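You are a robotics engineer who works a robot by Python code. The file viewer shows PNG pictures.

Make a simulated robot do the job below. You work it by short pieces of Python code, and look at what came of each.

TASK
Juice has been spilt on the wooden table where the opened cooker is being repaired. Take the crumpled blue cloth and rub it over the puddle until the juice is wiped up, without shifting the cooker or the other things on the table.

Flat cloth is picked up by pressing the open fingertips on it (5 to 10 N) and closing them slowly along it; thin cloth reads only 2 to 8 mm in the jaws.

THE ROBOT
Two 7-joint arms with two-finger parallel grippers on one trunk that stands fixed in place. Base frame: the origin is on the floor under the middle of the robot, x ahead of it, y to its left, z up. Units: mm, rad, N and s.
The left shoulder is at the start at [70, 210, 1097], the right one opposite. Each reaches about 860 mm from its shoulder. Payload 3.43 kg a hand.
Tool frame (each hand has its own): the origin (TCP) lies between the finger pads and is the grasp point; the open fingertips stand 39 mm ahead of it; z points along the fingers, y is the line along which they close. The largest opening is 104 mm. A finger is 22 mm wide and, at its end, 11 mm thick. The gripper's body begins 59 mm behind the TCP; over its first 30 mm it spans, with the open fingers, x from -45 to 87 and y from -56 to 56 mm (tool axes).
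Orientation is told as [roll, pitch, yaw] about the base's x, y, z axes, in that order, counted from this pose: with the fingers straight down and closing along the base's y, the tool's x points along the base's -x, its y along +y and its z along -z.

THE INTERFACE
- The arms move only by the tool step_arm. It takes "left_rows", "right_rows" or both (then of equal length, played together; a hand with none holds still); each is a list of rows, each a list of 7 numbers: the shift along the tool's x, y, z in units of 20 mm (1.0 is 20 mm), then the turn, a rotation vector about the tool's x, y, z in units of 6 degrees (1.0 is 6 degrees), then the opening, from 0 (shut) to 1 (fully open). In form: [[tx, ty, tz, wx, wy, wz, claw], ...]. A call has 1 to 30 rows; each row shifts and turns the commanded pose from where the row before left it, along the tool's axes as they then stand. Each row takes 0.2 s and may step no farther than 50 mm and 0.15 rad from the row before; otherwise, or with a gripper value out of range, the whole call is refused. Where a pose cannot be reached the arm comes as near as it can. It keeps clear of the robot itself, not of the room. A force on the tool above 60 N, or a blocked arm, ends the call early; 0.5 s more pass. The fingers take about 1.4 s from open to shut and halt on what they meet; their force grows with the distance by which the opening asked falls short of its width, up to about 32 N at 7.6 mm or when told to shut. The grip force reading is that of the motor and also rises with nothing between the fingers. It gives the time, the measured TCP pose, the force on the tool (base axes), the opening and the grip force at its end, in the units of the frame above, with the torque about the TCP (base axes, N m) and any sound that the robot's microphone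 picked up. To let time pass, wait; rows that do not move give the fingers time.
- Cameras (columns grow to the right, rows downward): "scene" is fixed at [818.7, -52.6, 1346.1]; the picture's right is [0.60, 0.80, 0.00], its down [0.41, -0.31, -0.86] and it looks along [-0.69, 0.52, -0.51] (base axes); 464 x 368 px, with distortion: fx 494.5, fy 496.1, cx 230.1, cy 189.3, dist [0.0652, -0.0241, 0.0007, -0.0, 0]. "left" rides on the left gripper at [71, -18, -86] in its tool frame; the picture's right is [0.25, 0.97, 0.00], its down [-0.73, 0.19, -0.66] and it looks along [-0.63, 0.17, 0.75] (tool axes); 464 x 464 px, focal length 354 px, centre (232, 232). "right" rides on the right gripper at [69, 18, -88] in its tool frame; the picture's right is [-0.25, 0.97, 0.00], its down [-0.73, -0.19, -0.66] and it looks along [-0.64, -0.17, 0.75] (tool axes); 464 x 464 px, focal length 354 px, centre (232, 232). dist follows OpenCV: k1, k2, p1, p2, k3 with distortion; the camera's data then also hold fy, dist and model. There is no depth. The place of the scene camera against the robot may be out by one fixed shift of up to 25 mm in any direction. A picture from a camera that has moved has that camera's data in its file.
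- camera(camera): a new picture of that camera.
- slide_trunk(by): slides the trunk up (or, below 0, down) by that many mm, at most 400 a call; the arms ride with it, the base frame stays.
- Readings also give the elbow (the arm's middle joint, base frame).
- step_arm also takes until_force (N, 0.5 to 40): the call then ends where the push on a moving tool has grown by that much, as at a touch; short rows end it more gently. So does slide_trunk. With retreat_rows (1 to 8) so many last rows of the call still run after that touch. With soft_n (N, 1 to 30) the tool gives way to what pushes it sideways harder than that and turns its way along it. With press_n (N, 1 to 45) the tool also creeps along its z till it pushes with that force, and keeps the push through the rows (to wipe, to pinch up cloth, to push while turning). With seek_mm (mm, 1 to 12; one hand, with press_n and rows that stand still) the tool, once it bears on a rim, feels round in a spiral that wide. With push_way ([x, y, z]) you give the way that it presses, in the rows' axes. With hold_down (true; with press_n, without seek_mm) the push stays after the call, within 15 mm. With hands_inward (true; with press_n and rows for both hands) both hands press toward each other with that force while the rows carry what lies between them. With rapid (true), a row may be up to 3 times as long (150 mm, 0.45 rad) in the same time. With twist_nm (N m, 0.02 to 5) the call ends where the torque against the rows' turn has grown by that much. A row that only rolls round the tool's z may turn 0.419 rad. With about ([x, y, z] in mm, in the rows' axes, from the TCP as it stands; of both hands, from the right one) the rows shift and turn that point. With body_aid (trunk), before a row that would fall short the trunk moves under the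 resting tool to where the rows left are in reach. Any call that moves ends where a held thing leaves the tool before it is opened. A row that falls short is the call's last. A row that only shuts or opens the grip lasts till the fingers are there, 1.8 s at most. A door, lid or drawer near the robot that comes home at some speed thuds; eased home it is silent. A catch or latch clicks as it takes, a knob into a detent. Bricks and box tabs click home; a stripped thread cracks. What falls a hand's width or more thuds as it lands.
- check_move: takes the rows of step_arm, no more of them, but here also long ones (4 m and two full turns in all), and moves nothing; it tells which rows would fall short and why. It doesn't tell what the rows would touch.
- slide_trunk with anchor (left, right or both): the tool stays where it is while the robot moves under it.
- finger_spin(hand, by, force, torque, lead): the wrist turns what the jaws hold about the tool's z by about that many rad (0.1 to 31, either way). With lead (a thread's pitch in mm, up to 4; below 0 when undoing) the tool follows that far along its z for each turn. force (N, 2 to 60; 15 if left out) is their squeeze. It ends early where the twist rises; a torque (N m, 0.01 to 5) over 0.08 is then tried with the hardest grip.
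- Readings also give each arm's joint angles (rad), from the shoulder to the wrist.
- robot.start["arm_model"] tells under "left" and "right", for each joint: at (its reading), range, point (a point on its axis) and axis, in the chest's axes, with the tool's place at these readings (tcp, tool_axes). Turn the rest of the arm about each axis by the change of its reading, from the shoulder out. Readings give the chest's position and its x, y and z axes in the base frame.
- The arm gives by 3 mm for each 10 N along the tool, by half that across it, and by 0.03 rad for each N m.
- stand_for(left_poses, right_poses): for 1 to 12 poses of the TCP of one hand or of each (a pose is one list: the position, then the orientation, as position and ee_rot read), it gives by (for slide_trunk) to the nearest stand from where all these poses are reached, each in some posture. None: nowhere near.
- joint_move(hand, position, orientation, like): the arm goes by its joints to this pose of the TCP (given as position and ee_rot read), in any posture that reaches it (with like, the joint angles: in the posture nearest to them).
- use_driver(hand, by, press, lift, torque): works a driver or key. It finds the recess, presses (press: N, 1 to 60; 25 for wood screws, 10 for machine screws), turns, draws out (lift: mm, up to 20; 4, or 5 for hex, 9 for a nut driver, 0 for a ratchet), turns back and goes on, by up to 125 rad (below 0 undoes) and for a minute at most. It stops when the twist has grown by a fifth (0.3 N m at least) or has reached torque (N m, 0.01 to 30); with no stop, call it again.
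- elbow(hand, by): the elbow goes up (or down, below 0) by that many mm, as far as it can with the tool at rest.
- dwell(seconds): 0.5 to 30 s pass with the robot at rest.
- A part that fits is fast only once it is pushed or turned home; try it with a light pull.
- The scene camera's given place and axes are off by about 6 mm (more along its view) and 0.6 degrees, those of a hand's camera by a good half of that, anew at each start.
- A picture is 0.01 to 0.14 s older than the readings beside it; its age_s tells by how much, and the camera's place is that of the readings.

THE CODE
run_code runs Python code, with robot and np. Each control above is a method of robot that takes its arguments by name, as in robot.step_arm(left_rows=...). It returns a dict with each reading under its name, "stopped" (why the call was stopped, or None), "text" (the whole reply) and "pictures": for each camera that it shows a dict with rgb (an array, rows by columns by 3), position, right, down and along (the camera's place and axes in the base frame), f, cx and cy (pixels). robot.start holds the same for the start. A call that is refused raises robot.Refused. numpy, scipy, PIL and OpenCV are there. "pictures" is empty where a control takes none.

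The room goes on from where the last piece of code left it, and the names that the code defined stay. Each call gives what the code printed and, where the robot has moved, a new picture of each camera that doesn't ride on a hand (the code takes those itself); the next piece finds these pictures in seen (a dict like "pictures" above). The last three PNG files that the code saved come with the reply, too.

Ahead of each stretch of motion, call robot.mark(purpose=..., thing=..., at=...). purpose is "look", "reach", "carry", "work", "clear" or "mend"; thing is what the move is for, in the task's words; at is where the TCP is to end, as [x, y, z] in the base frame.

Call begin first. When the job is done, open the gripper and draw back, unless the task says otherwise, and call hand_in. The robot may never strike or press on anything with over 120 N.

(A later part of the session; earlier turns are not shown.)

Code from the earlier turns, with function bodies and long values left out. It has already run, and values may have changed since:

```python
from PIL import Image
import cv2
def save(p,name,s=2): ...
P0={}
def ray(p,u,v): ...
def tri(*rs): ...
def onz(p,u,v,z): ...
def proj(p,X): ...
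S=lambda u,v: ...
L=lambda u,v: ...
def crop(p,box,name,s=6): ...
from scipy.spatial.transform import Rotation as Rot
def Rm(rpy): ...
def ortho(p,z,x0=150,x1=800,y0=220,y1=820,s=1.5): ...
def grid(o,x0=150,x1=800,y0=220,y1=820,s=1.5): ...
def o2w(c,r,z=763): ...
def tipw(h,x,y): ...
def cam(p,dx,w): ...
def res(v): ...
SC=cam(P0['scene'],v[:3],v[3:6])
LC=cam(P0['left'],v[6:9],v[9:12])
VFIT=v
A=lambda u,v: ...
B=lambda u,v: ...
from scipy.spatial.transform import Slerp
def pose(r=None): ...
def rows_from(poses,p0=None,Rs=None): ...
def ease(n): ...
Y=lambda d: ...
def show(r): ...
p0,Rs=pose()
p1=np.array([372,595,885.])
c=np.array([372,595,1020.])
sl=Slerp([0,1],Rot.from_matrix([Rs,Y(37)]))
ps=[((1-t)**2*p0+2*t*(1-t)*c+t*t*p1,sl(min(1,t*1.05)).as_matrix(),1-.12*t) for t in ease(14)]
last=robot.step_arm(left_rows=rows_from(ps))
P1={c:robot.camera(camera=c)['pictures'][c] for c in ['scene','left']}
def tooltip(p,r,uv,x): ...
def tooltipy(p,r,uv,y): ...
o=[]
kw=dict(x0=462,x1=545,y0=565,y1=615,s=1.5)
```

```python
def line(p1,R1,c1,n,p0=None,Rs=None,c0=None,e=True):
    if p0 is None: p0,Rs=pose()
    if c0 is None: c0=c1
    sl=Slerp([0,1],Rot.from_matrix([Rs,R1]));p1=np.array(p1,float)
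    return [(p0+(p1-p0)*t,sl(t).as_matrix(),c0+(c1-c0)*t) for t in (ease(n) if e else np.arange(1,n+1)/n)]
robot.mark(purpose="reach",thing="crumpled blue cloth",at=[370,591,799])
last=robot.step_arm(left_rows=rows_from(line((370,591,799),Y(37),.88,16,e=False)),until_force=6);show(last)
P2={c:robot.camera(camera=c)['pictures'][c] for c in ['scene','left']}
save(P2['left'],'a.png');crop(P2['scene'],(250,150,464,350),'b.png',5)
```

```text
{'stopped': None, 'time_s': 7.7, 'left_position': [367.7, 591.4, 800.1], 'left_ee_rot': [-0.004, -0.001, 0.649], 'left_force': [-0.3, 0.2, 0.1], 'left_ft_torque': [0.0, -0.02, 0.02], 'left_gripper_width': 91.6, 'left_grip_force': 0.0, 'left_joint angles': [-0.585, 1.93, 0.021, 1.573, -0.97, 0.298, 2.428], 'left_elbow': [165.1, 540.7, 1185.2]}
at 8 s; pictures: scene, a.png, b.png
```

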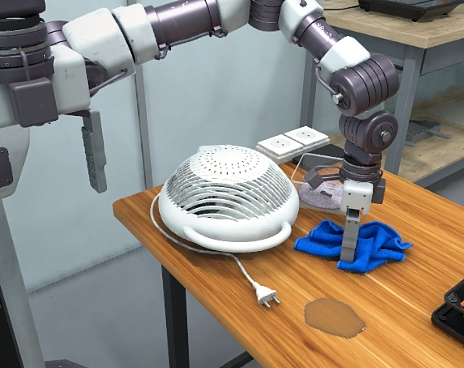

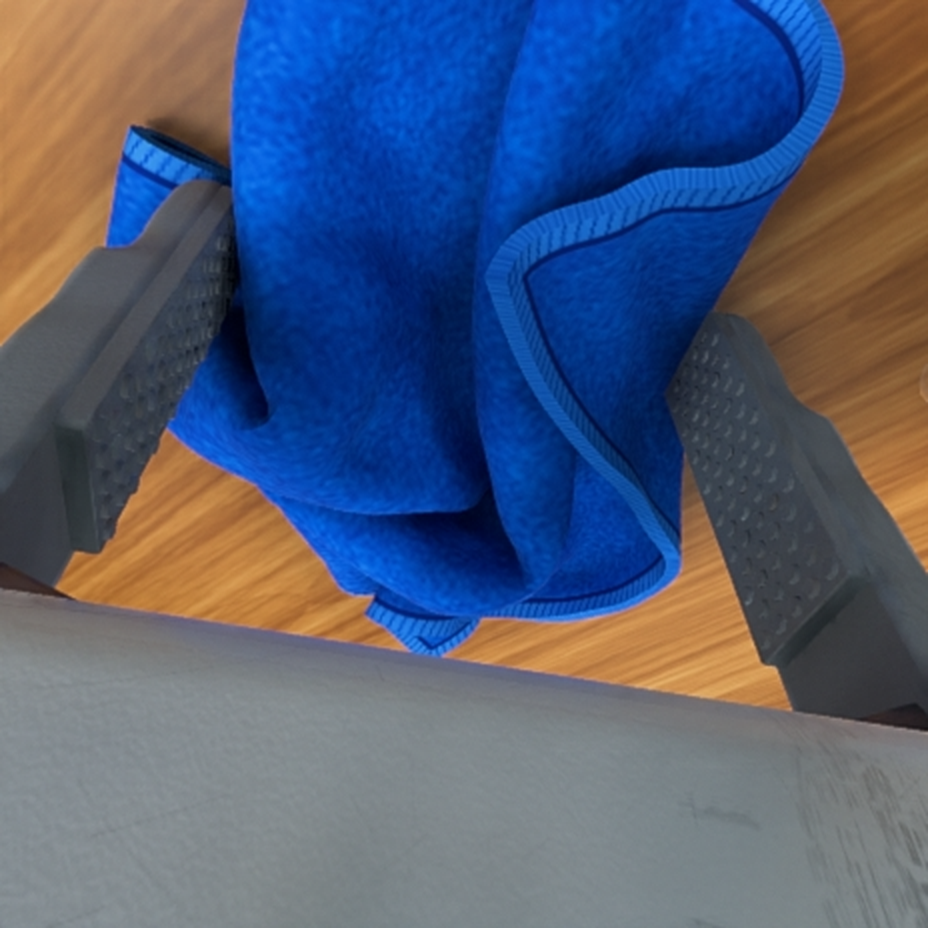

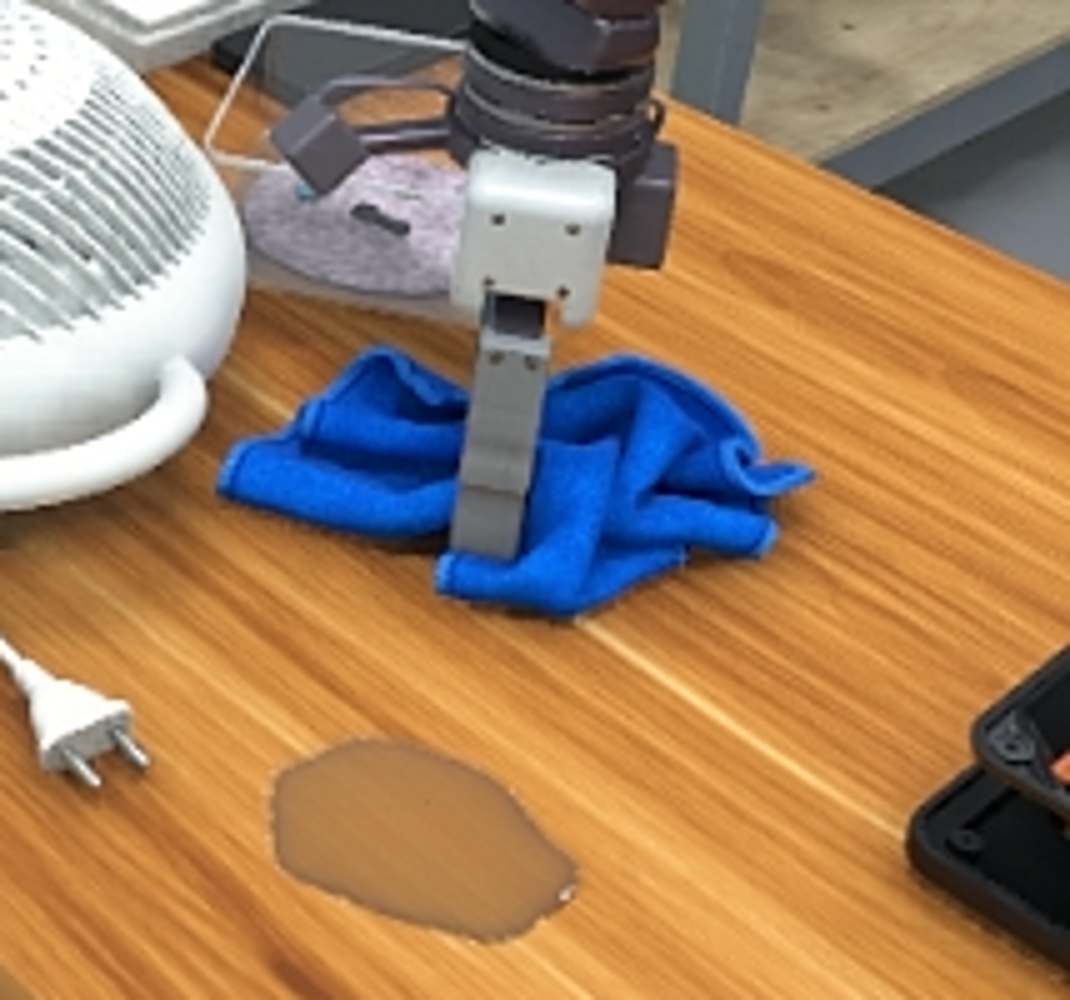

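```python
rows=[[0,0,.02 if i<5 else 0,0,0,0,float(c)] for i,c in enumerate(np.linspace(.88,0,11)[1:])]+[[0,0,0,0,0,0,0]]
last=robot.step_arm(left_rows=rows);show(last)
def look():
    P={c:robot.camera(camera=c)['pictures'][c] for c in ['scene','left']}
    save(P['left'],'a.png');crop(P['scene'],(220,140,464,368),'b.png',4);return P
P3=look()
```

```text
{'stopped': None, 'time_s': 49.2, 'left_position': [367.5, 590.6, 798.0], 'left_ee_rot': [-0.004, -0.002, 0.651], 'left_force': [-0.9, -0.8, -0.2], 'left_ft_torque': [0.0, 0.01, 0.04], 'left_gripper_width': 8.4, 'left_grip_force': 29.6, 'left_joint angles': [-0.593, 1.929, 0.024, 1.573, -0.967, 0.293, 2.431], 'left_elbow': [165.6, 540.5, 1183.6]}
at 49 s; pictures: scene, a.png, b.png
```

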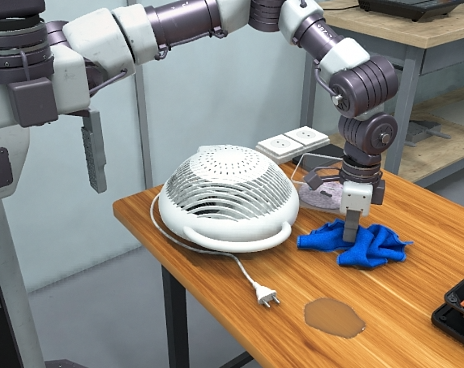

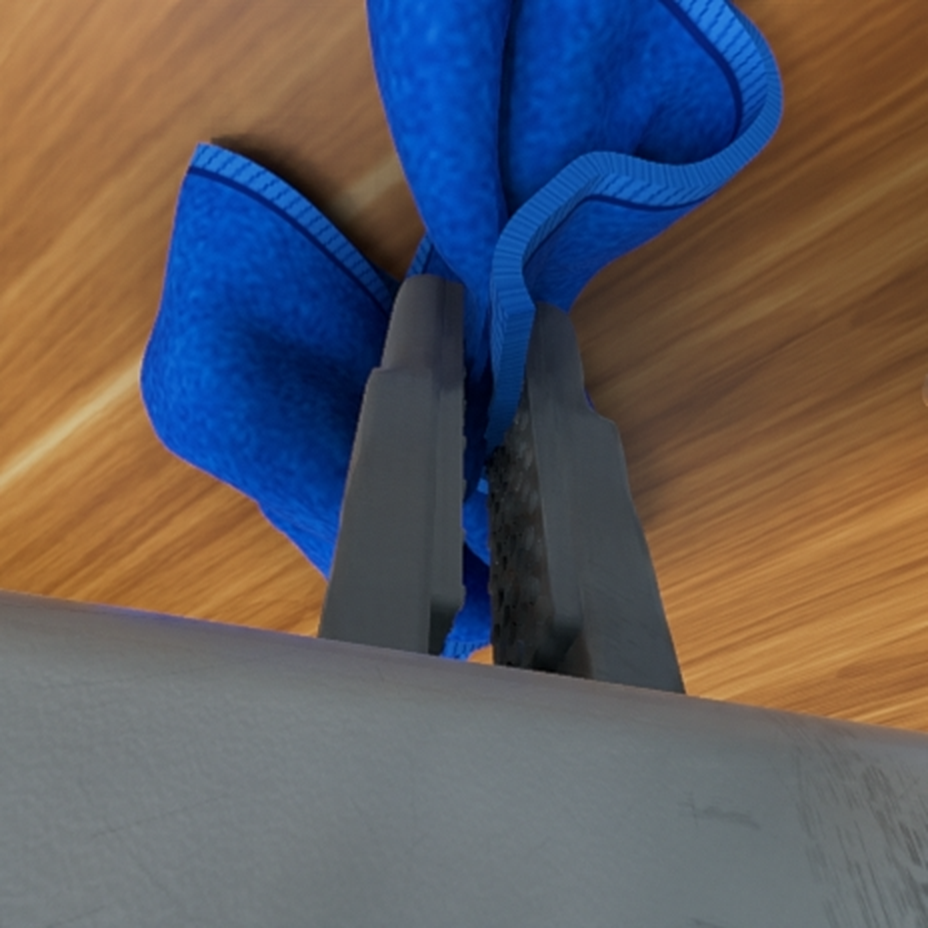

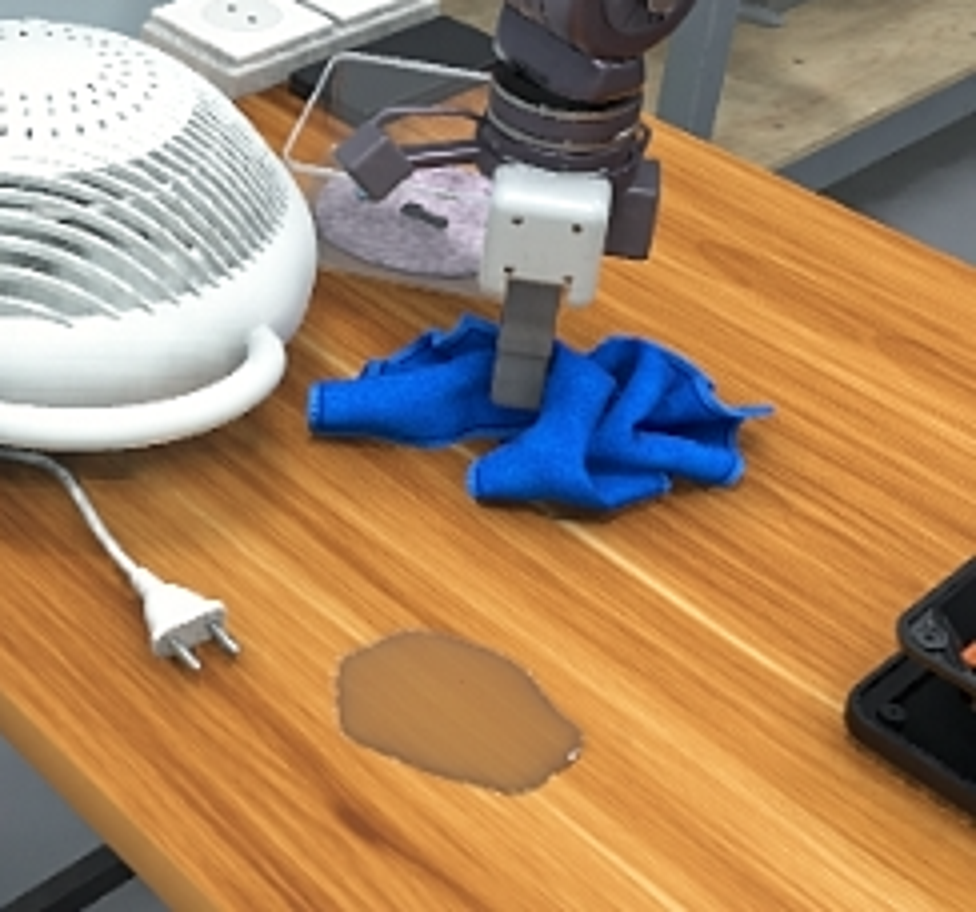

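```python
print(last['text'])
robot.mark(purpose="carry",thing="crumpled blue cloth",at=[478,455,890])
p0,Rs=pose();p1=np.array([478,455,890.]);c1=p0+[0,0,110];c2=np.array([440,520,915.])
sl=Slerp([0,1],Rot.from_matrix([Rs,Y(-25)]))
ps=[((1-t)**3*p0+3*t*(1-t)**2*c1+3*t*t*(1-t)*c2+t**3*p1,sl(np.clip((t-.12)/.88,0,1)).as_matrix(),0) for t in ease(18)]
last=robot.step_arm(left_rows=rows_from(ps));show(last)
P4=look()
```

```text
time_s: 49.2
left_position: [367.5, 590.6, 798.0]
left_ee_rot: [-0.004, -0.002, 0.651]
left_force: [-0.9, -0.8, -0.2]
left_mean force: [-0.04, -0.02, 0.08]
left_ft_torque: [0.0, 0.01, 0.04]
left_gripper_width: 8.4
left_grip_force: 29.6
left_joint angles: [-0.593, 1.929, 0.024, 1.573, -0.967, 0.293, 2.431]
left_elbow: [165.6, 540.5, 1183.6]
right_position: [371.6, 69.6, 1088.6]
right_ee_rot: [-0.001, 0.003, -0.001]
right_force: [0.2, 0.0, 0.2]
right_mean force: [-0.06, 0.05, 0.04]
right_ft_torque: [0.02, 0.0, 0.0]
right_gripper_width: 104.0
right_grip_force: 0.0
right_joint angles: [2.335, -0.028, -1.536, 1.696, -1.459, 0.756, -2.93]
right_elbow: [326.4, -172.3, 1343.5]
left joints allow a turn about the tool's z of: [6.109, -0.698]
trunk travel left (down, up): [-591.0, 349.0]
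chest position: [3.2, 2.5, 1096.7]
chest axes: [[1.0, 0.0, -0.003], [0.0, 1.0, -0.0028], [0.003, 0.0028, 1.0]]
{'stopped': None, 'time_s': 53.1, 'left_position': [477.1, 454.3, 888.5], 'left_ee_rot': [0.0, 0.005, -0.436], 'left_force': [0.0, 1.0, 0.2], 'left_ft_torque': [0.01, -0.03, 0.14], 'left_gripper_width': 8.0, 'left_grip_force': 29.0, 'left_joint angles': [-0.707, 2.37, 0.206, 1.682, -0.843, 0.501, 1.82], 'left_elbow': [259.0, 451.8, 1274.8]}
at 54 s; pictures: scene, a.png, b.png
```

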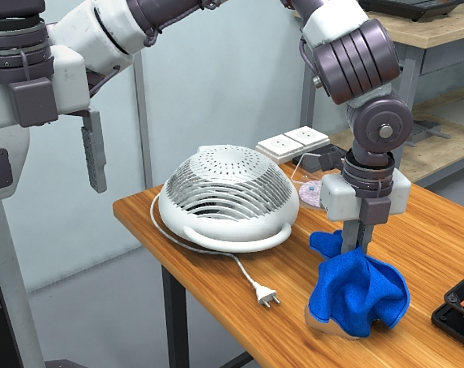

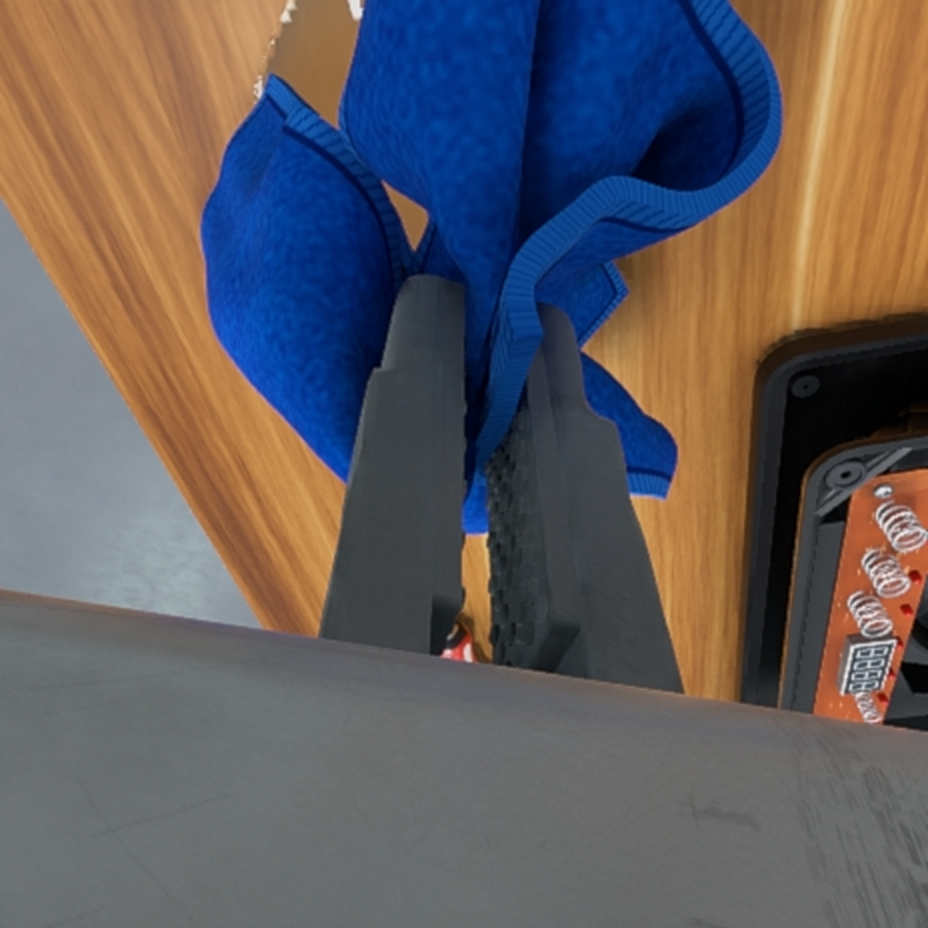

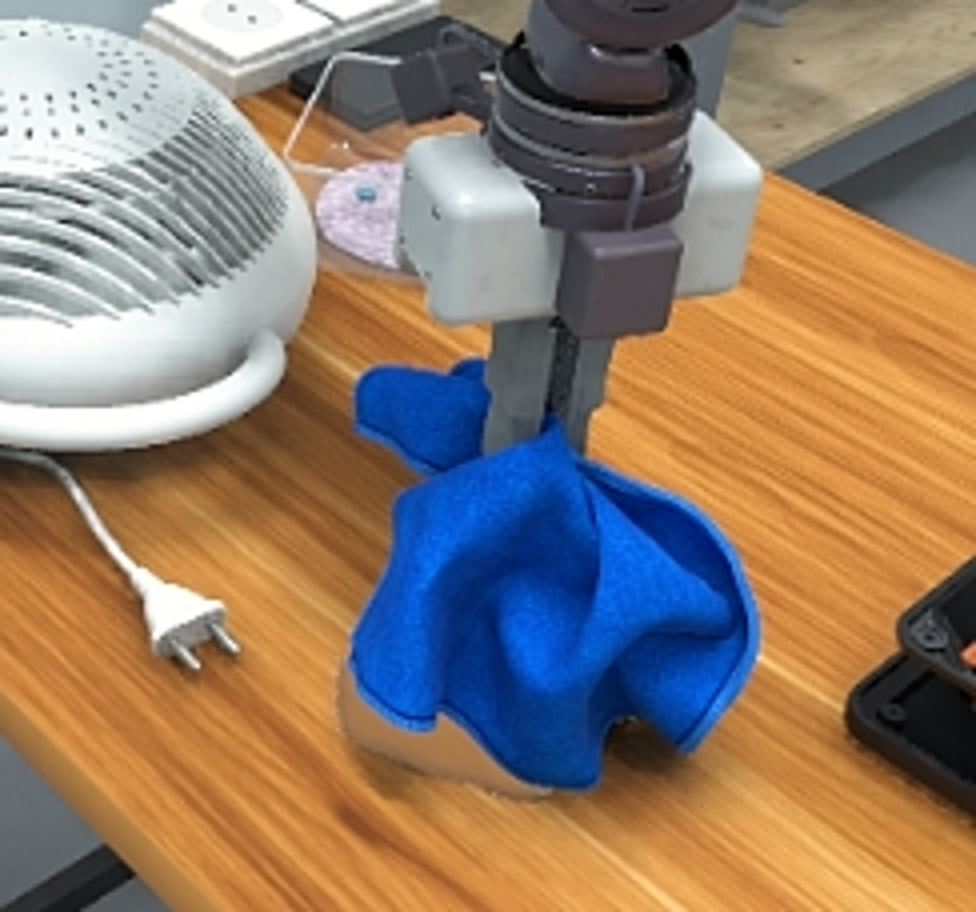

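```python
robot.mark(purpose="work",thing="puddle of juice",at=[505,442,793])
last=robot.step_arm(left_rows=rows_from(line((507,441,783),Y(-25),0,24,e=False)),until_force=4);show(last)
P5=look()
```

```text
{'stopped': "stopped in row 24 (left hand): the force on the tool changed by as much as was asked; the commanded pose now lies on the row's line, as far along as the tool got", 'time_s': 60.2, 'left_position': [505.9, 440.5, 789.5], 'left_ee_rot': [0.0, 0.004, -0.439], 'left_force': [-0.7, 0.7, 3.2], 'left_ft_torque': [-0.05, 0.04, 0.1], 'left_gripper_width': 8.0, 'left_grip_force': 28.7, 'left_joint angles': [-1.037, 2.402, 0.304, 1.552, -0.691, 0.4, 1.873], 'left_elbow': [316.4, 441.4, 1208.5]}
at 60 s; pictures: scene, a.png, b.png
```

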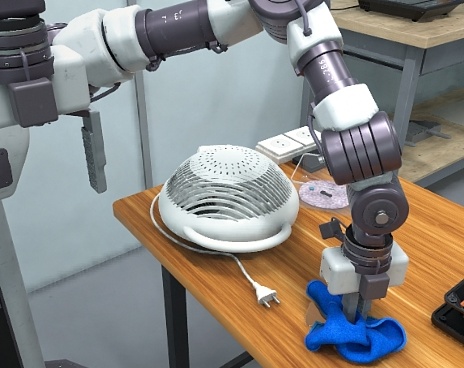

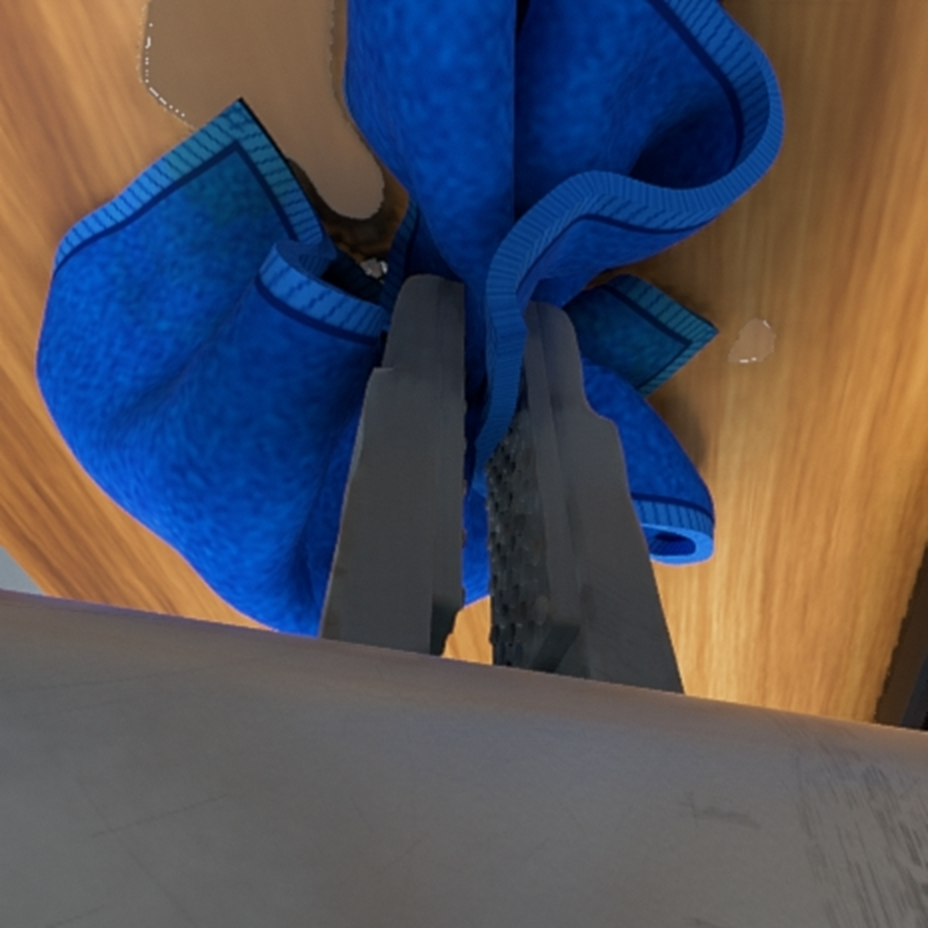

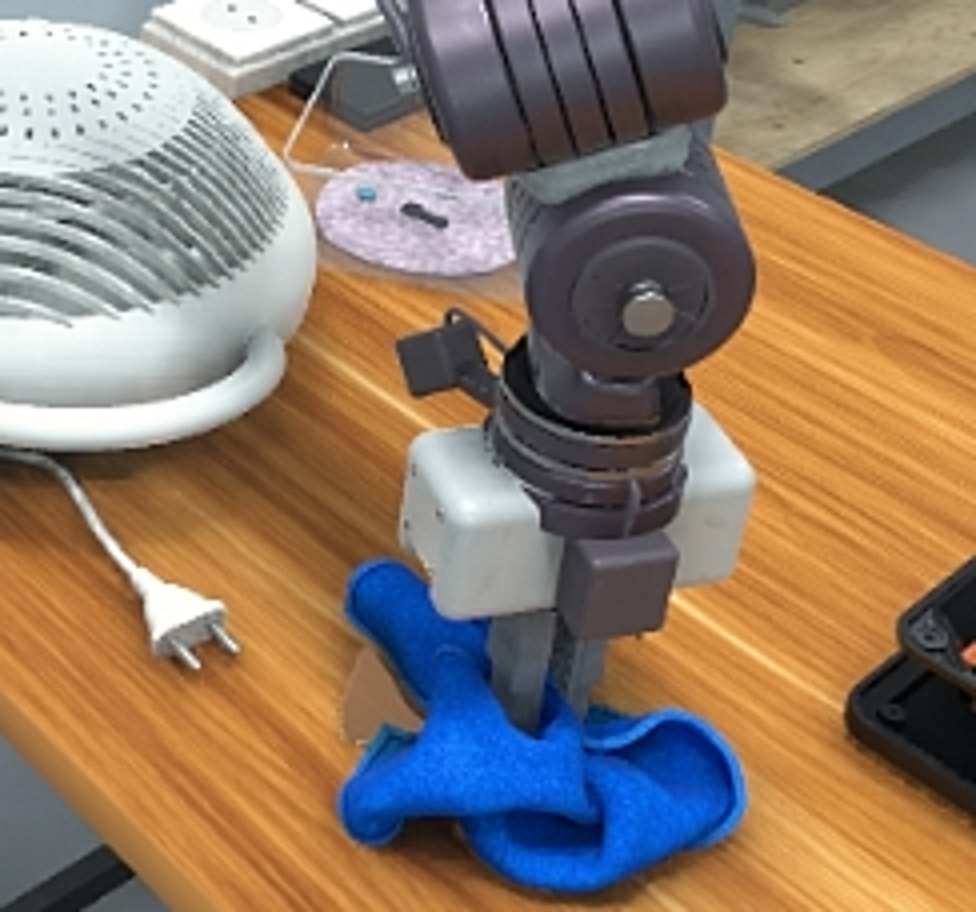

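```python
ZT=747
print(onz(P5['left'],*L(752,342),ZT),onz(P5['left'],*L(140,50),ZT),onz(P5['left'],*L(240,100),ZT+2),onz(P5['left'],*L(55,250),ZT+10),onz(P5['left'],*L(40,380),ZT+10),onz(P5['left'],*L(715,330),ZT+2))
KW=dict(x0=300,x1=680,y0=280,y1=620,s=2.2)
PUD=np.array([o2w(*q,ZT) for q in [(525,442),(545,431),(590,432),(615,462),(638,520),(600,568),(545,560),(513,510)]])
def top(P,name='c.png'):
    o=[]
    for p in (cam(P['scene'],VFIT[:3],VFIT[3:6]),P['left']):
        im=grid(ortho(p,ZT,**KW),**KW)
        px=lambda q:(int((620-q[1])*2.2),int((680-q[0])*2.2))
        cv2.polylines(im,[np.int32([px(q) for q in PUD])],True,(255,0,0),1)
        cv2.circle(im,px(pose()[0]),4,(0,255,0),-1);o.append(im)
    Image.fromarray(np.hstack(o)).save(name)
top(P5)
```

```text
[522.1 497.6 747. ] [448.4 397.2 747. ] [457.9 410.7 749. ] [473.3 371.9 757. ] [497.8 353.6 757. ] [516.4 489.3 749. ]
at 60 s; pictures: c.png
```

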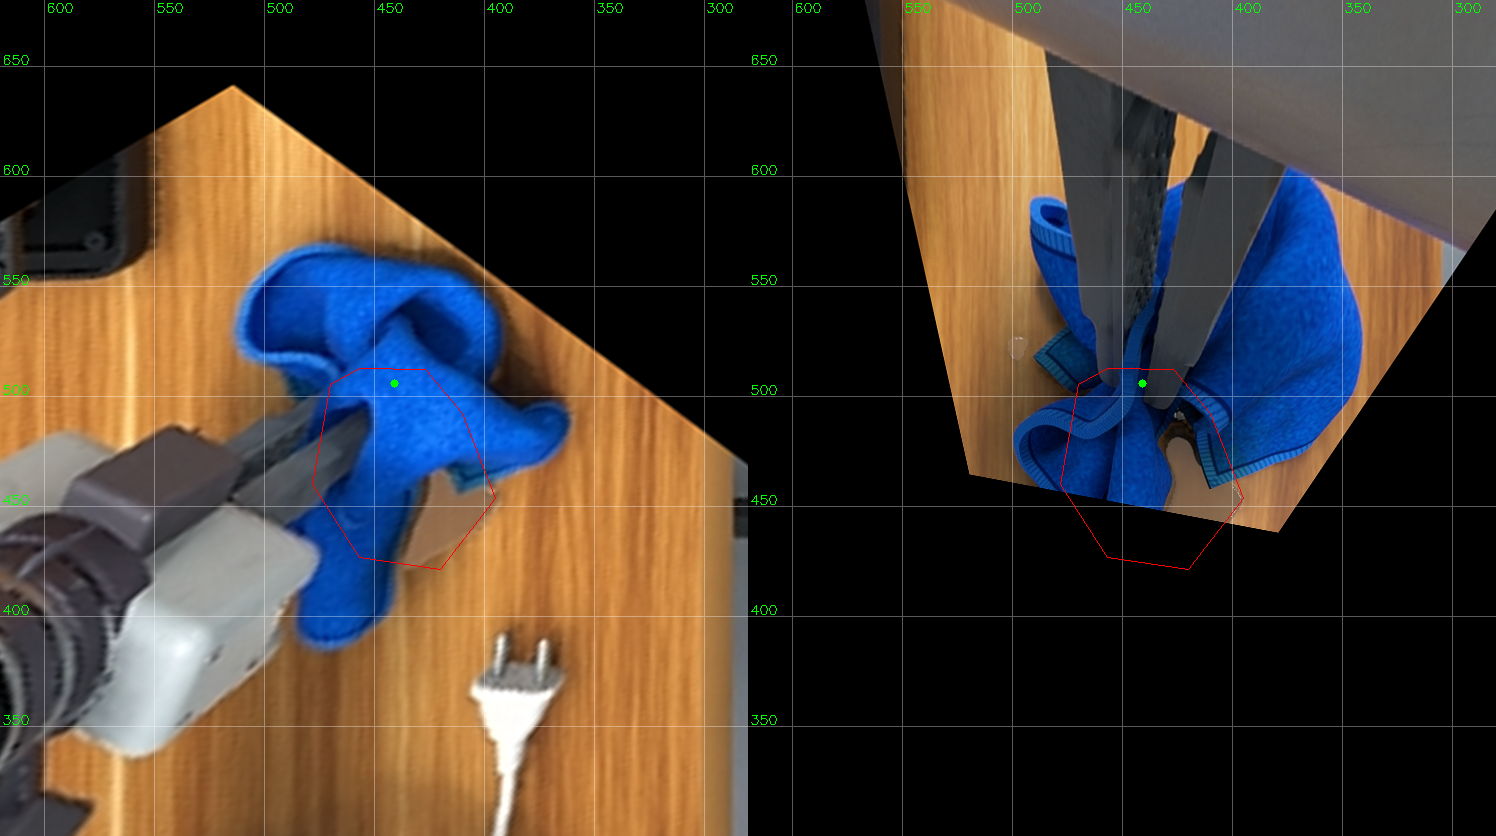

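```python
from scipy.interpolate import CubicSpline
def wipe(wps,n=30,press=5,yaw=None):
    p0,Rs=pose();y0=np.degrees(last['left_ee_rot'][2])
    W=np.array([p0[:2]]+list(wps),float);d=np.r_[0,np.cumsum(np.linalg.norm(np.diff(W,axis=0),axis=1))]
    cs=CubicSpline(d,W,bc_type='natural')
    w=np.ones(n);w[0]=w[-1]=.5;s=np.cumsum(w)/w.sum()
    yaw=y0 if yaw is None else yaw
    ps=[(np.r_[cs(k*d[-1]),p0[2]],Y(y0+(yaw-y0)*min(1,k*4)),0) for k in s]
    print('len',d[-1])
    robot.mark(purpose="work",thing="puddle of juice",at=[float(k) for k in ps[-1][0]])
    return robot.step_arm(left_rows=rows_from(ps,p0,Y(y0)),press_n=press)
last=wipe([(497,417),(474,405),(451,413),(437,436),(440,462),(468,474),(500,470),(510,448),(494,425),(468,418),(449,434),(452,456),(475,462)],yaw=-14);show(last)
P6=look();top(P6)
```

```text
len 341.1557389273681
{'stopped': None, 'time_s': 66.6, 'left_position': [473.2, 462.0, 782.6], 'left_ee_rot': [-0.002, 0.005, -0.247], 'left_force': [-2.5, -0.2, 5.9], 'left_ft_torque': [0.02, 0.04, -0.07], 'left_gripper_width': 8.0, 'left_grip_force': 29.3, 'left_joint angles': [-0.995, 2.286, 0.302, 1.625, -0.745, 0.326, 1.993], 'left_elbow': [288.1, 470.5, 1202.9]}
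at 67 s; pictures: scene, a.png, b.png, c.png
```

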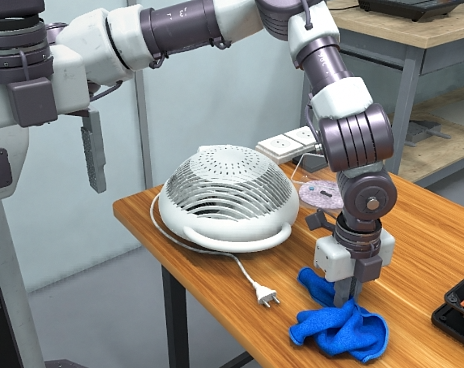

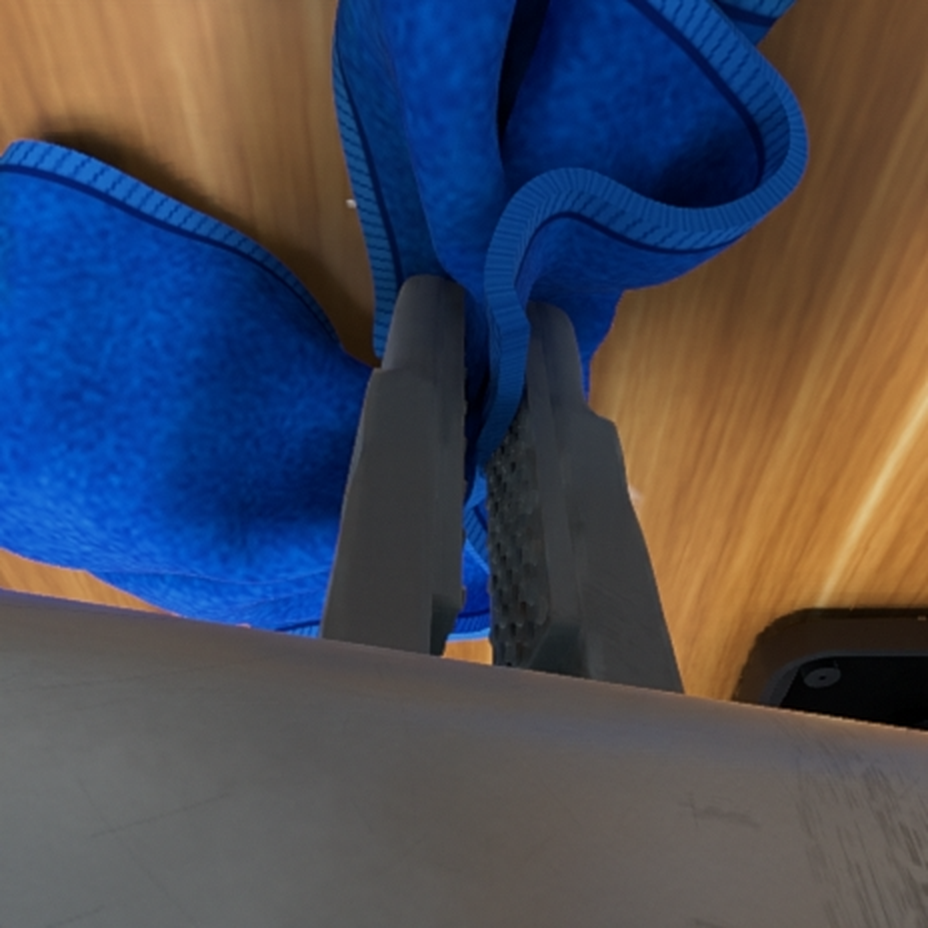

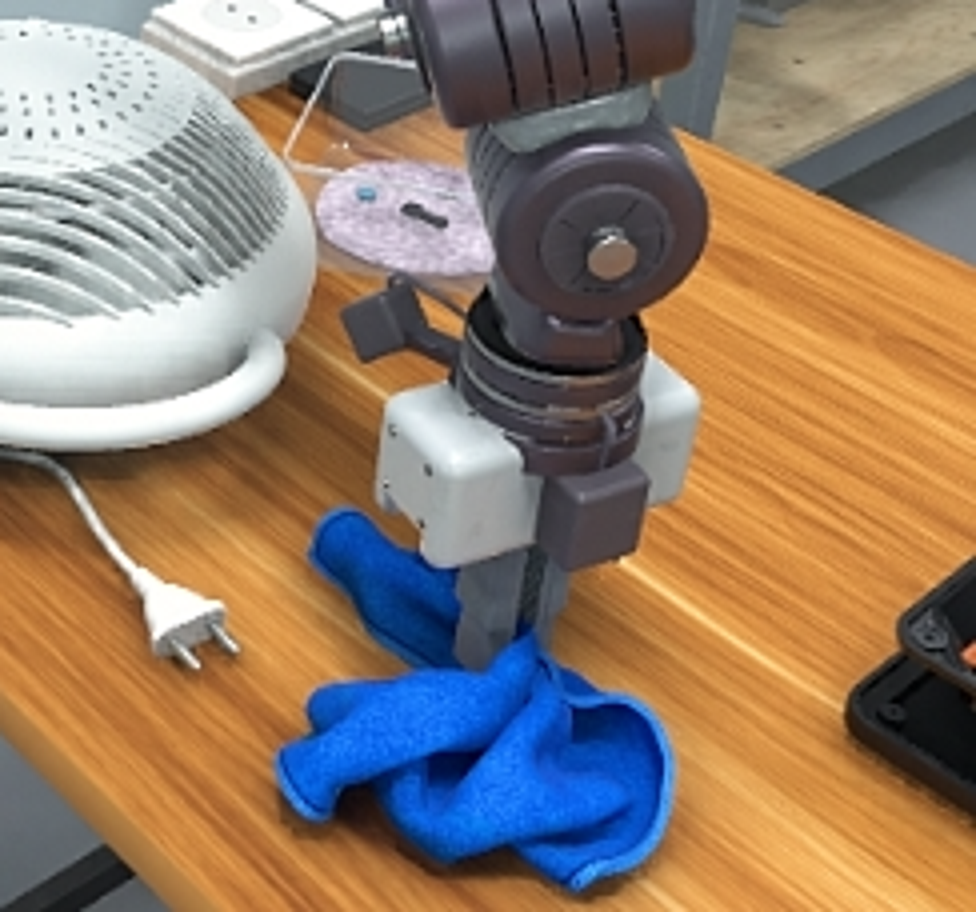

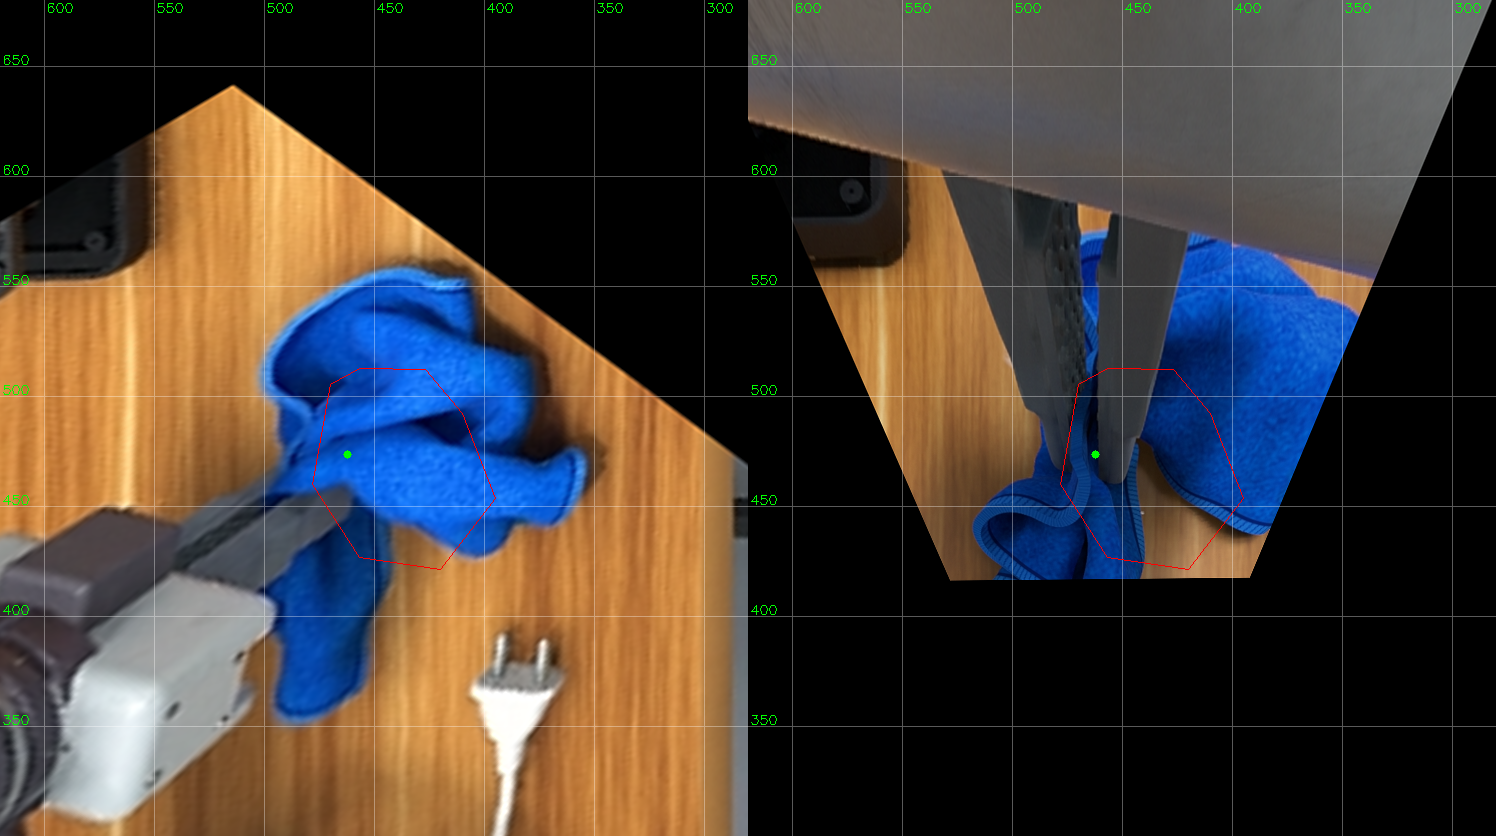

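```python
last=wipe([(492,486),(516,494),(517,470),(503,438),(483,414),(460,413),(446,436),(452,458),(474,456),(480,436),(460,428),(443,444),(438,478)],yaw=-14);show(last)
P7=look();top(P7)
```

```text
len 340.94923239628247
{'stopped': None, 'time_s': 73.1, 'left_position': [440.1, 475.8, 782.9], 'left_ee_rot': [-0.003, 0.0, -0.247], 'left_force': [-0.2, -1.5, 6.4], 'left_ft_torque': [-0.04, 0.06, -0.08], 'left_gripper_width': 8.0, 'left_grip_force': 29.5, 'left_joint angles': [-0.915, 2.187, 0.26, 1.714, -0.785, 0.262, 1.943], 'left_elbow': [256.0, 496.1, 1201.0]}
at 73 s; pictures: scene, a.png, b.png, c.png
```

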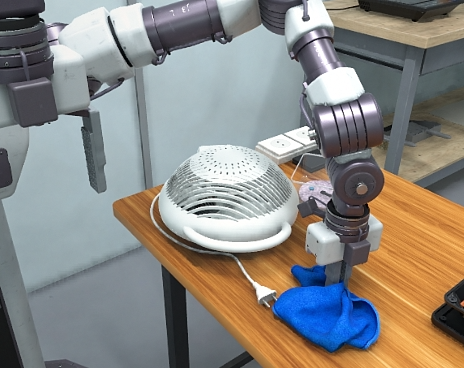

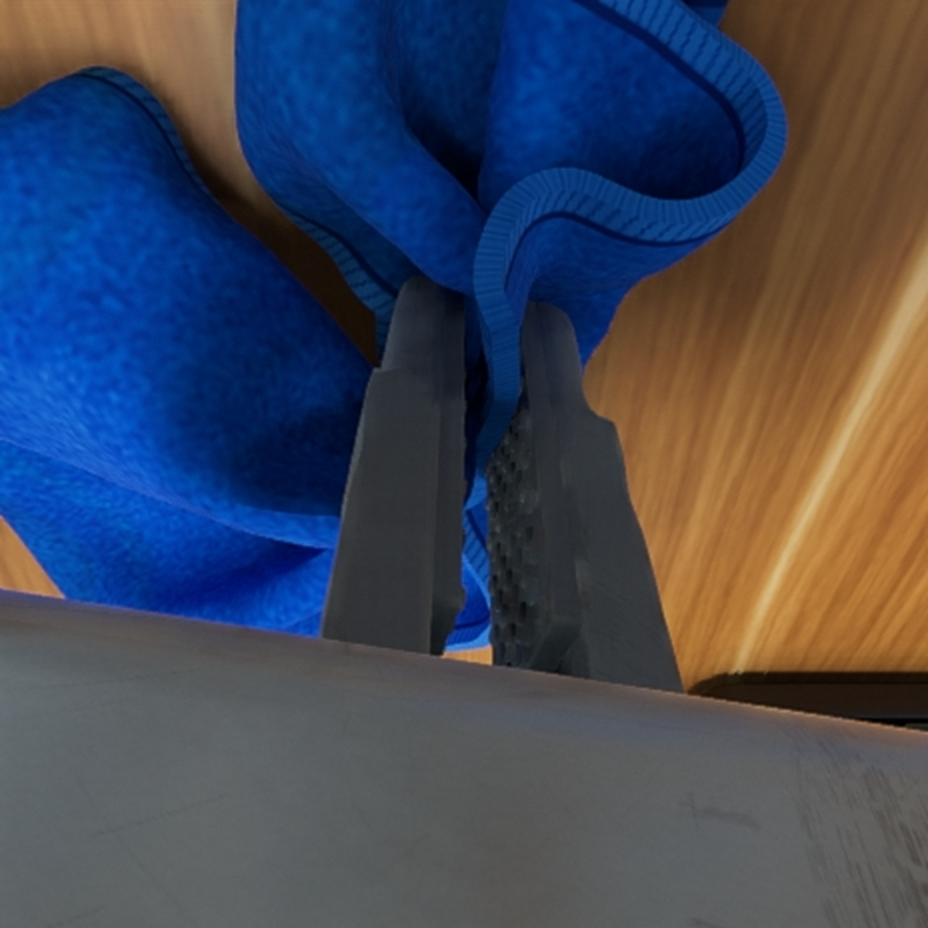

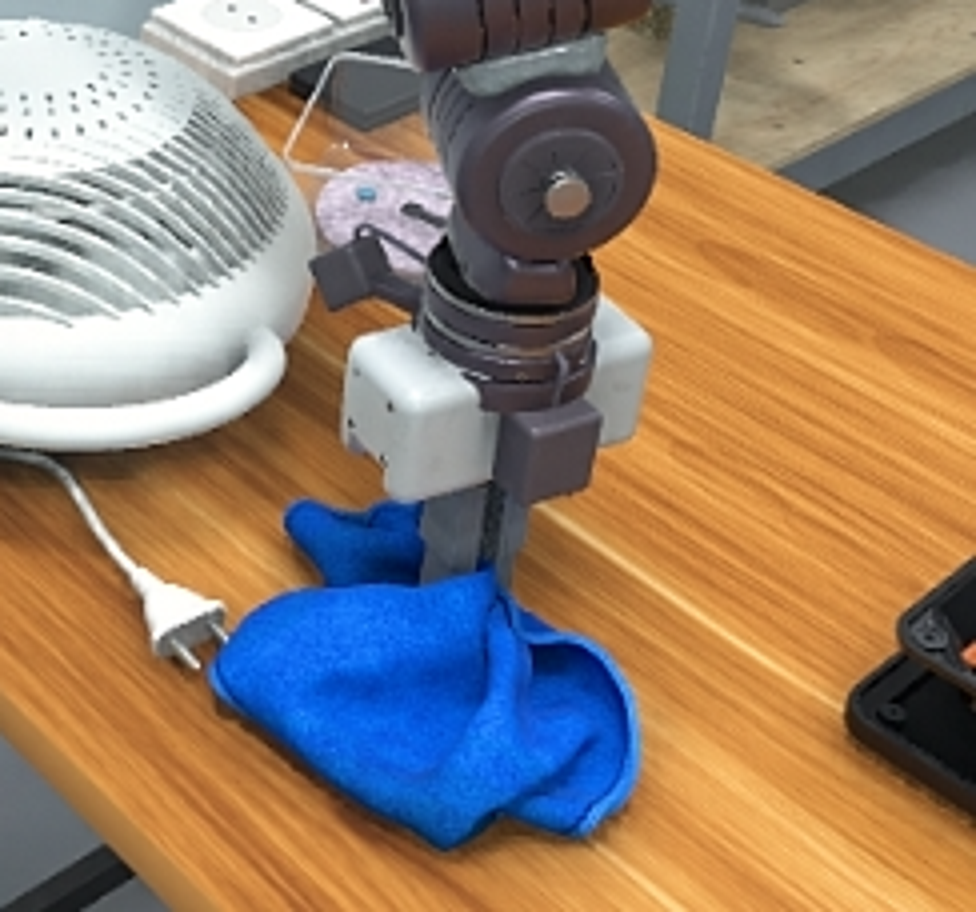

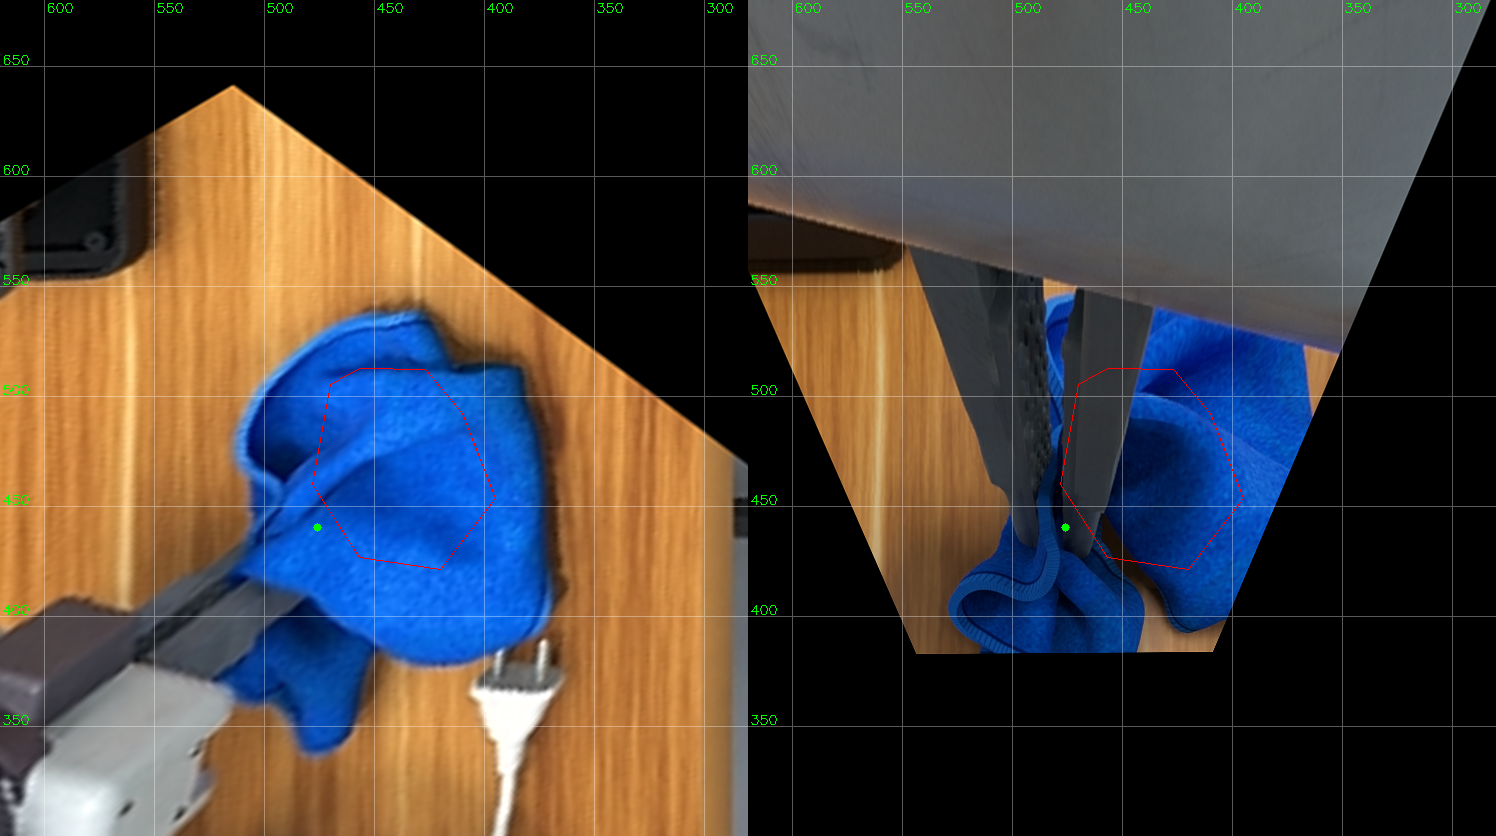

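```python
robot.mark(purpose="carry",thing="crumpled blue cloth",at=[365,603,803])
p0,Rs=pose();p1=np.array([368,603,895.]);c1=p0+[0,15,130];c2=np.array([395,570,935.])
sl=Slerp([0,1],Rot.from_matrix([Rs,Y(32)]))
ps=[((1-t)**3*p0+3*t*(1-t)**2*c1+3*t*t*(1-t)*c2+t**3*p1,sl(np.clip((t-.25)/.75,0,1)).as_matrix(),0) for t in ease(18)]
last=robot.step_arm(left_rows=rows_from(ps));show(last)
P8=look()
def avg(c,n=6):
    ps=[robot.camera(camera=c)['pictures'][c] for _ in range(n)];p=dict(ps[0]);p['rgb']=np.mean([np.asarray(k['rgb'],float) for k in ps],0);return p
crop(avg('scene'),(240,260,440,368),'c.png',7)
```

```text
{'stopped': None, 'time_s': 77.2, 'left_position': [368.0, 605.1, 893.4], 'left_ee_rot': [0.0, 0.002, 0.564], 'left_force': [-0.5, 0.4, -0.5], 'left_ft_torque': [0.01, 0.03, -0.16], 'left_gripper_width': 8.0, 'left_grip_force': 29.4, 'left_joint angles': [-0.337, 1.997, -0.009, 1.524, -1.21, 0.414, 2.236], 'left_elbow': [145.6, 533.8, 1226.1]}
at 78 s; pictures: scene, a.png, b.png, c.png
```

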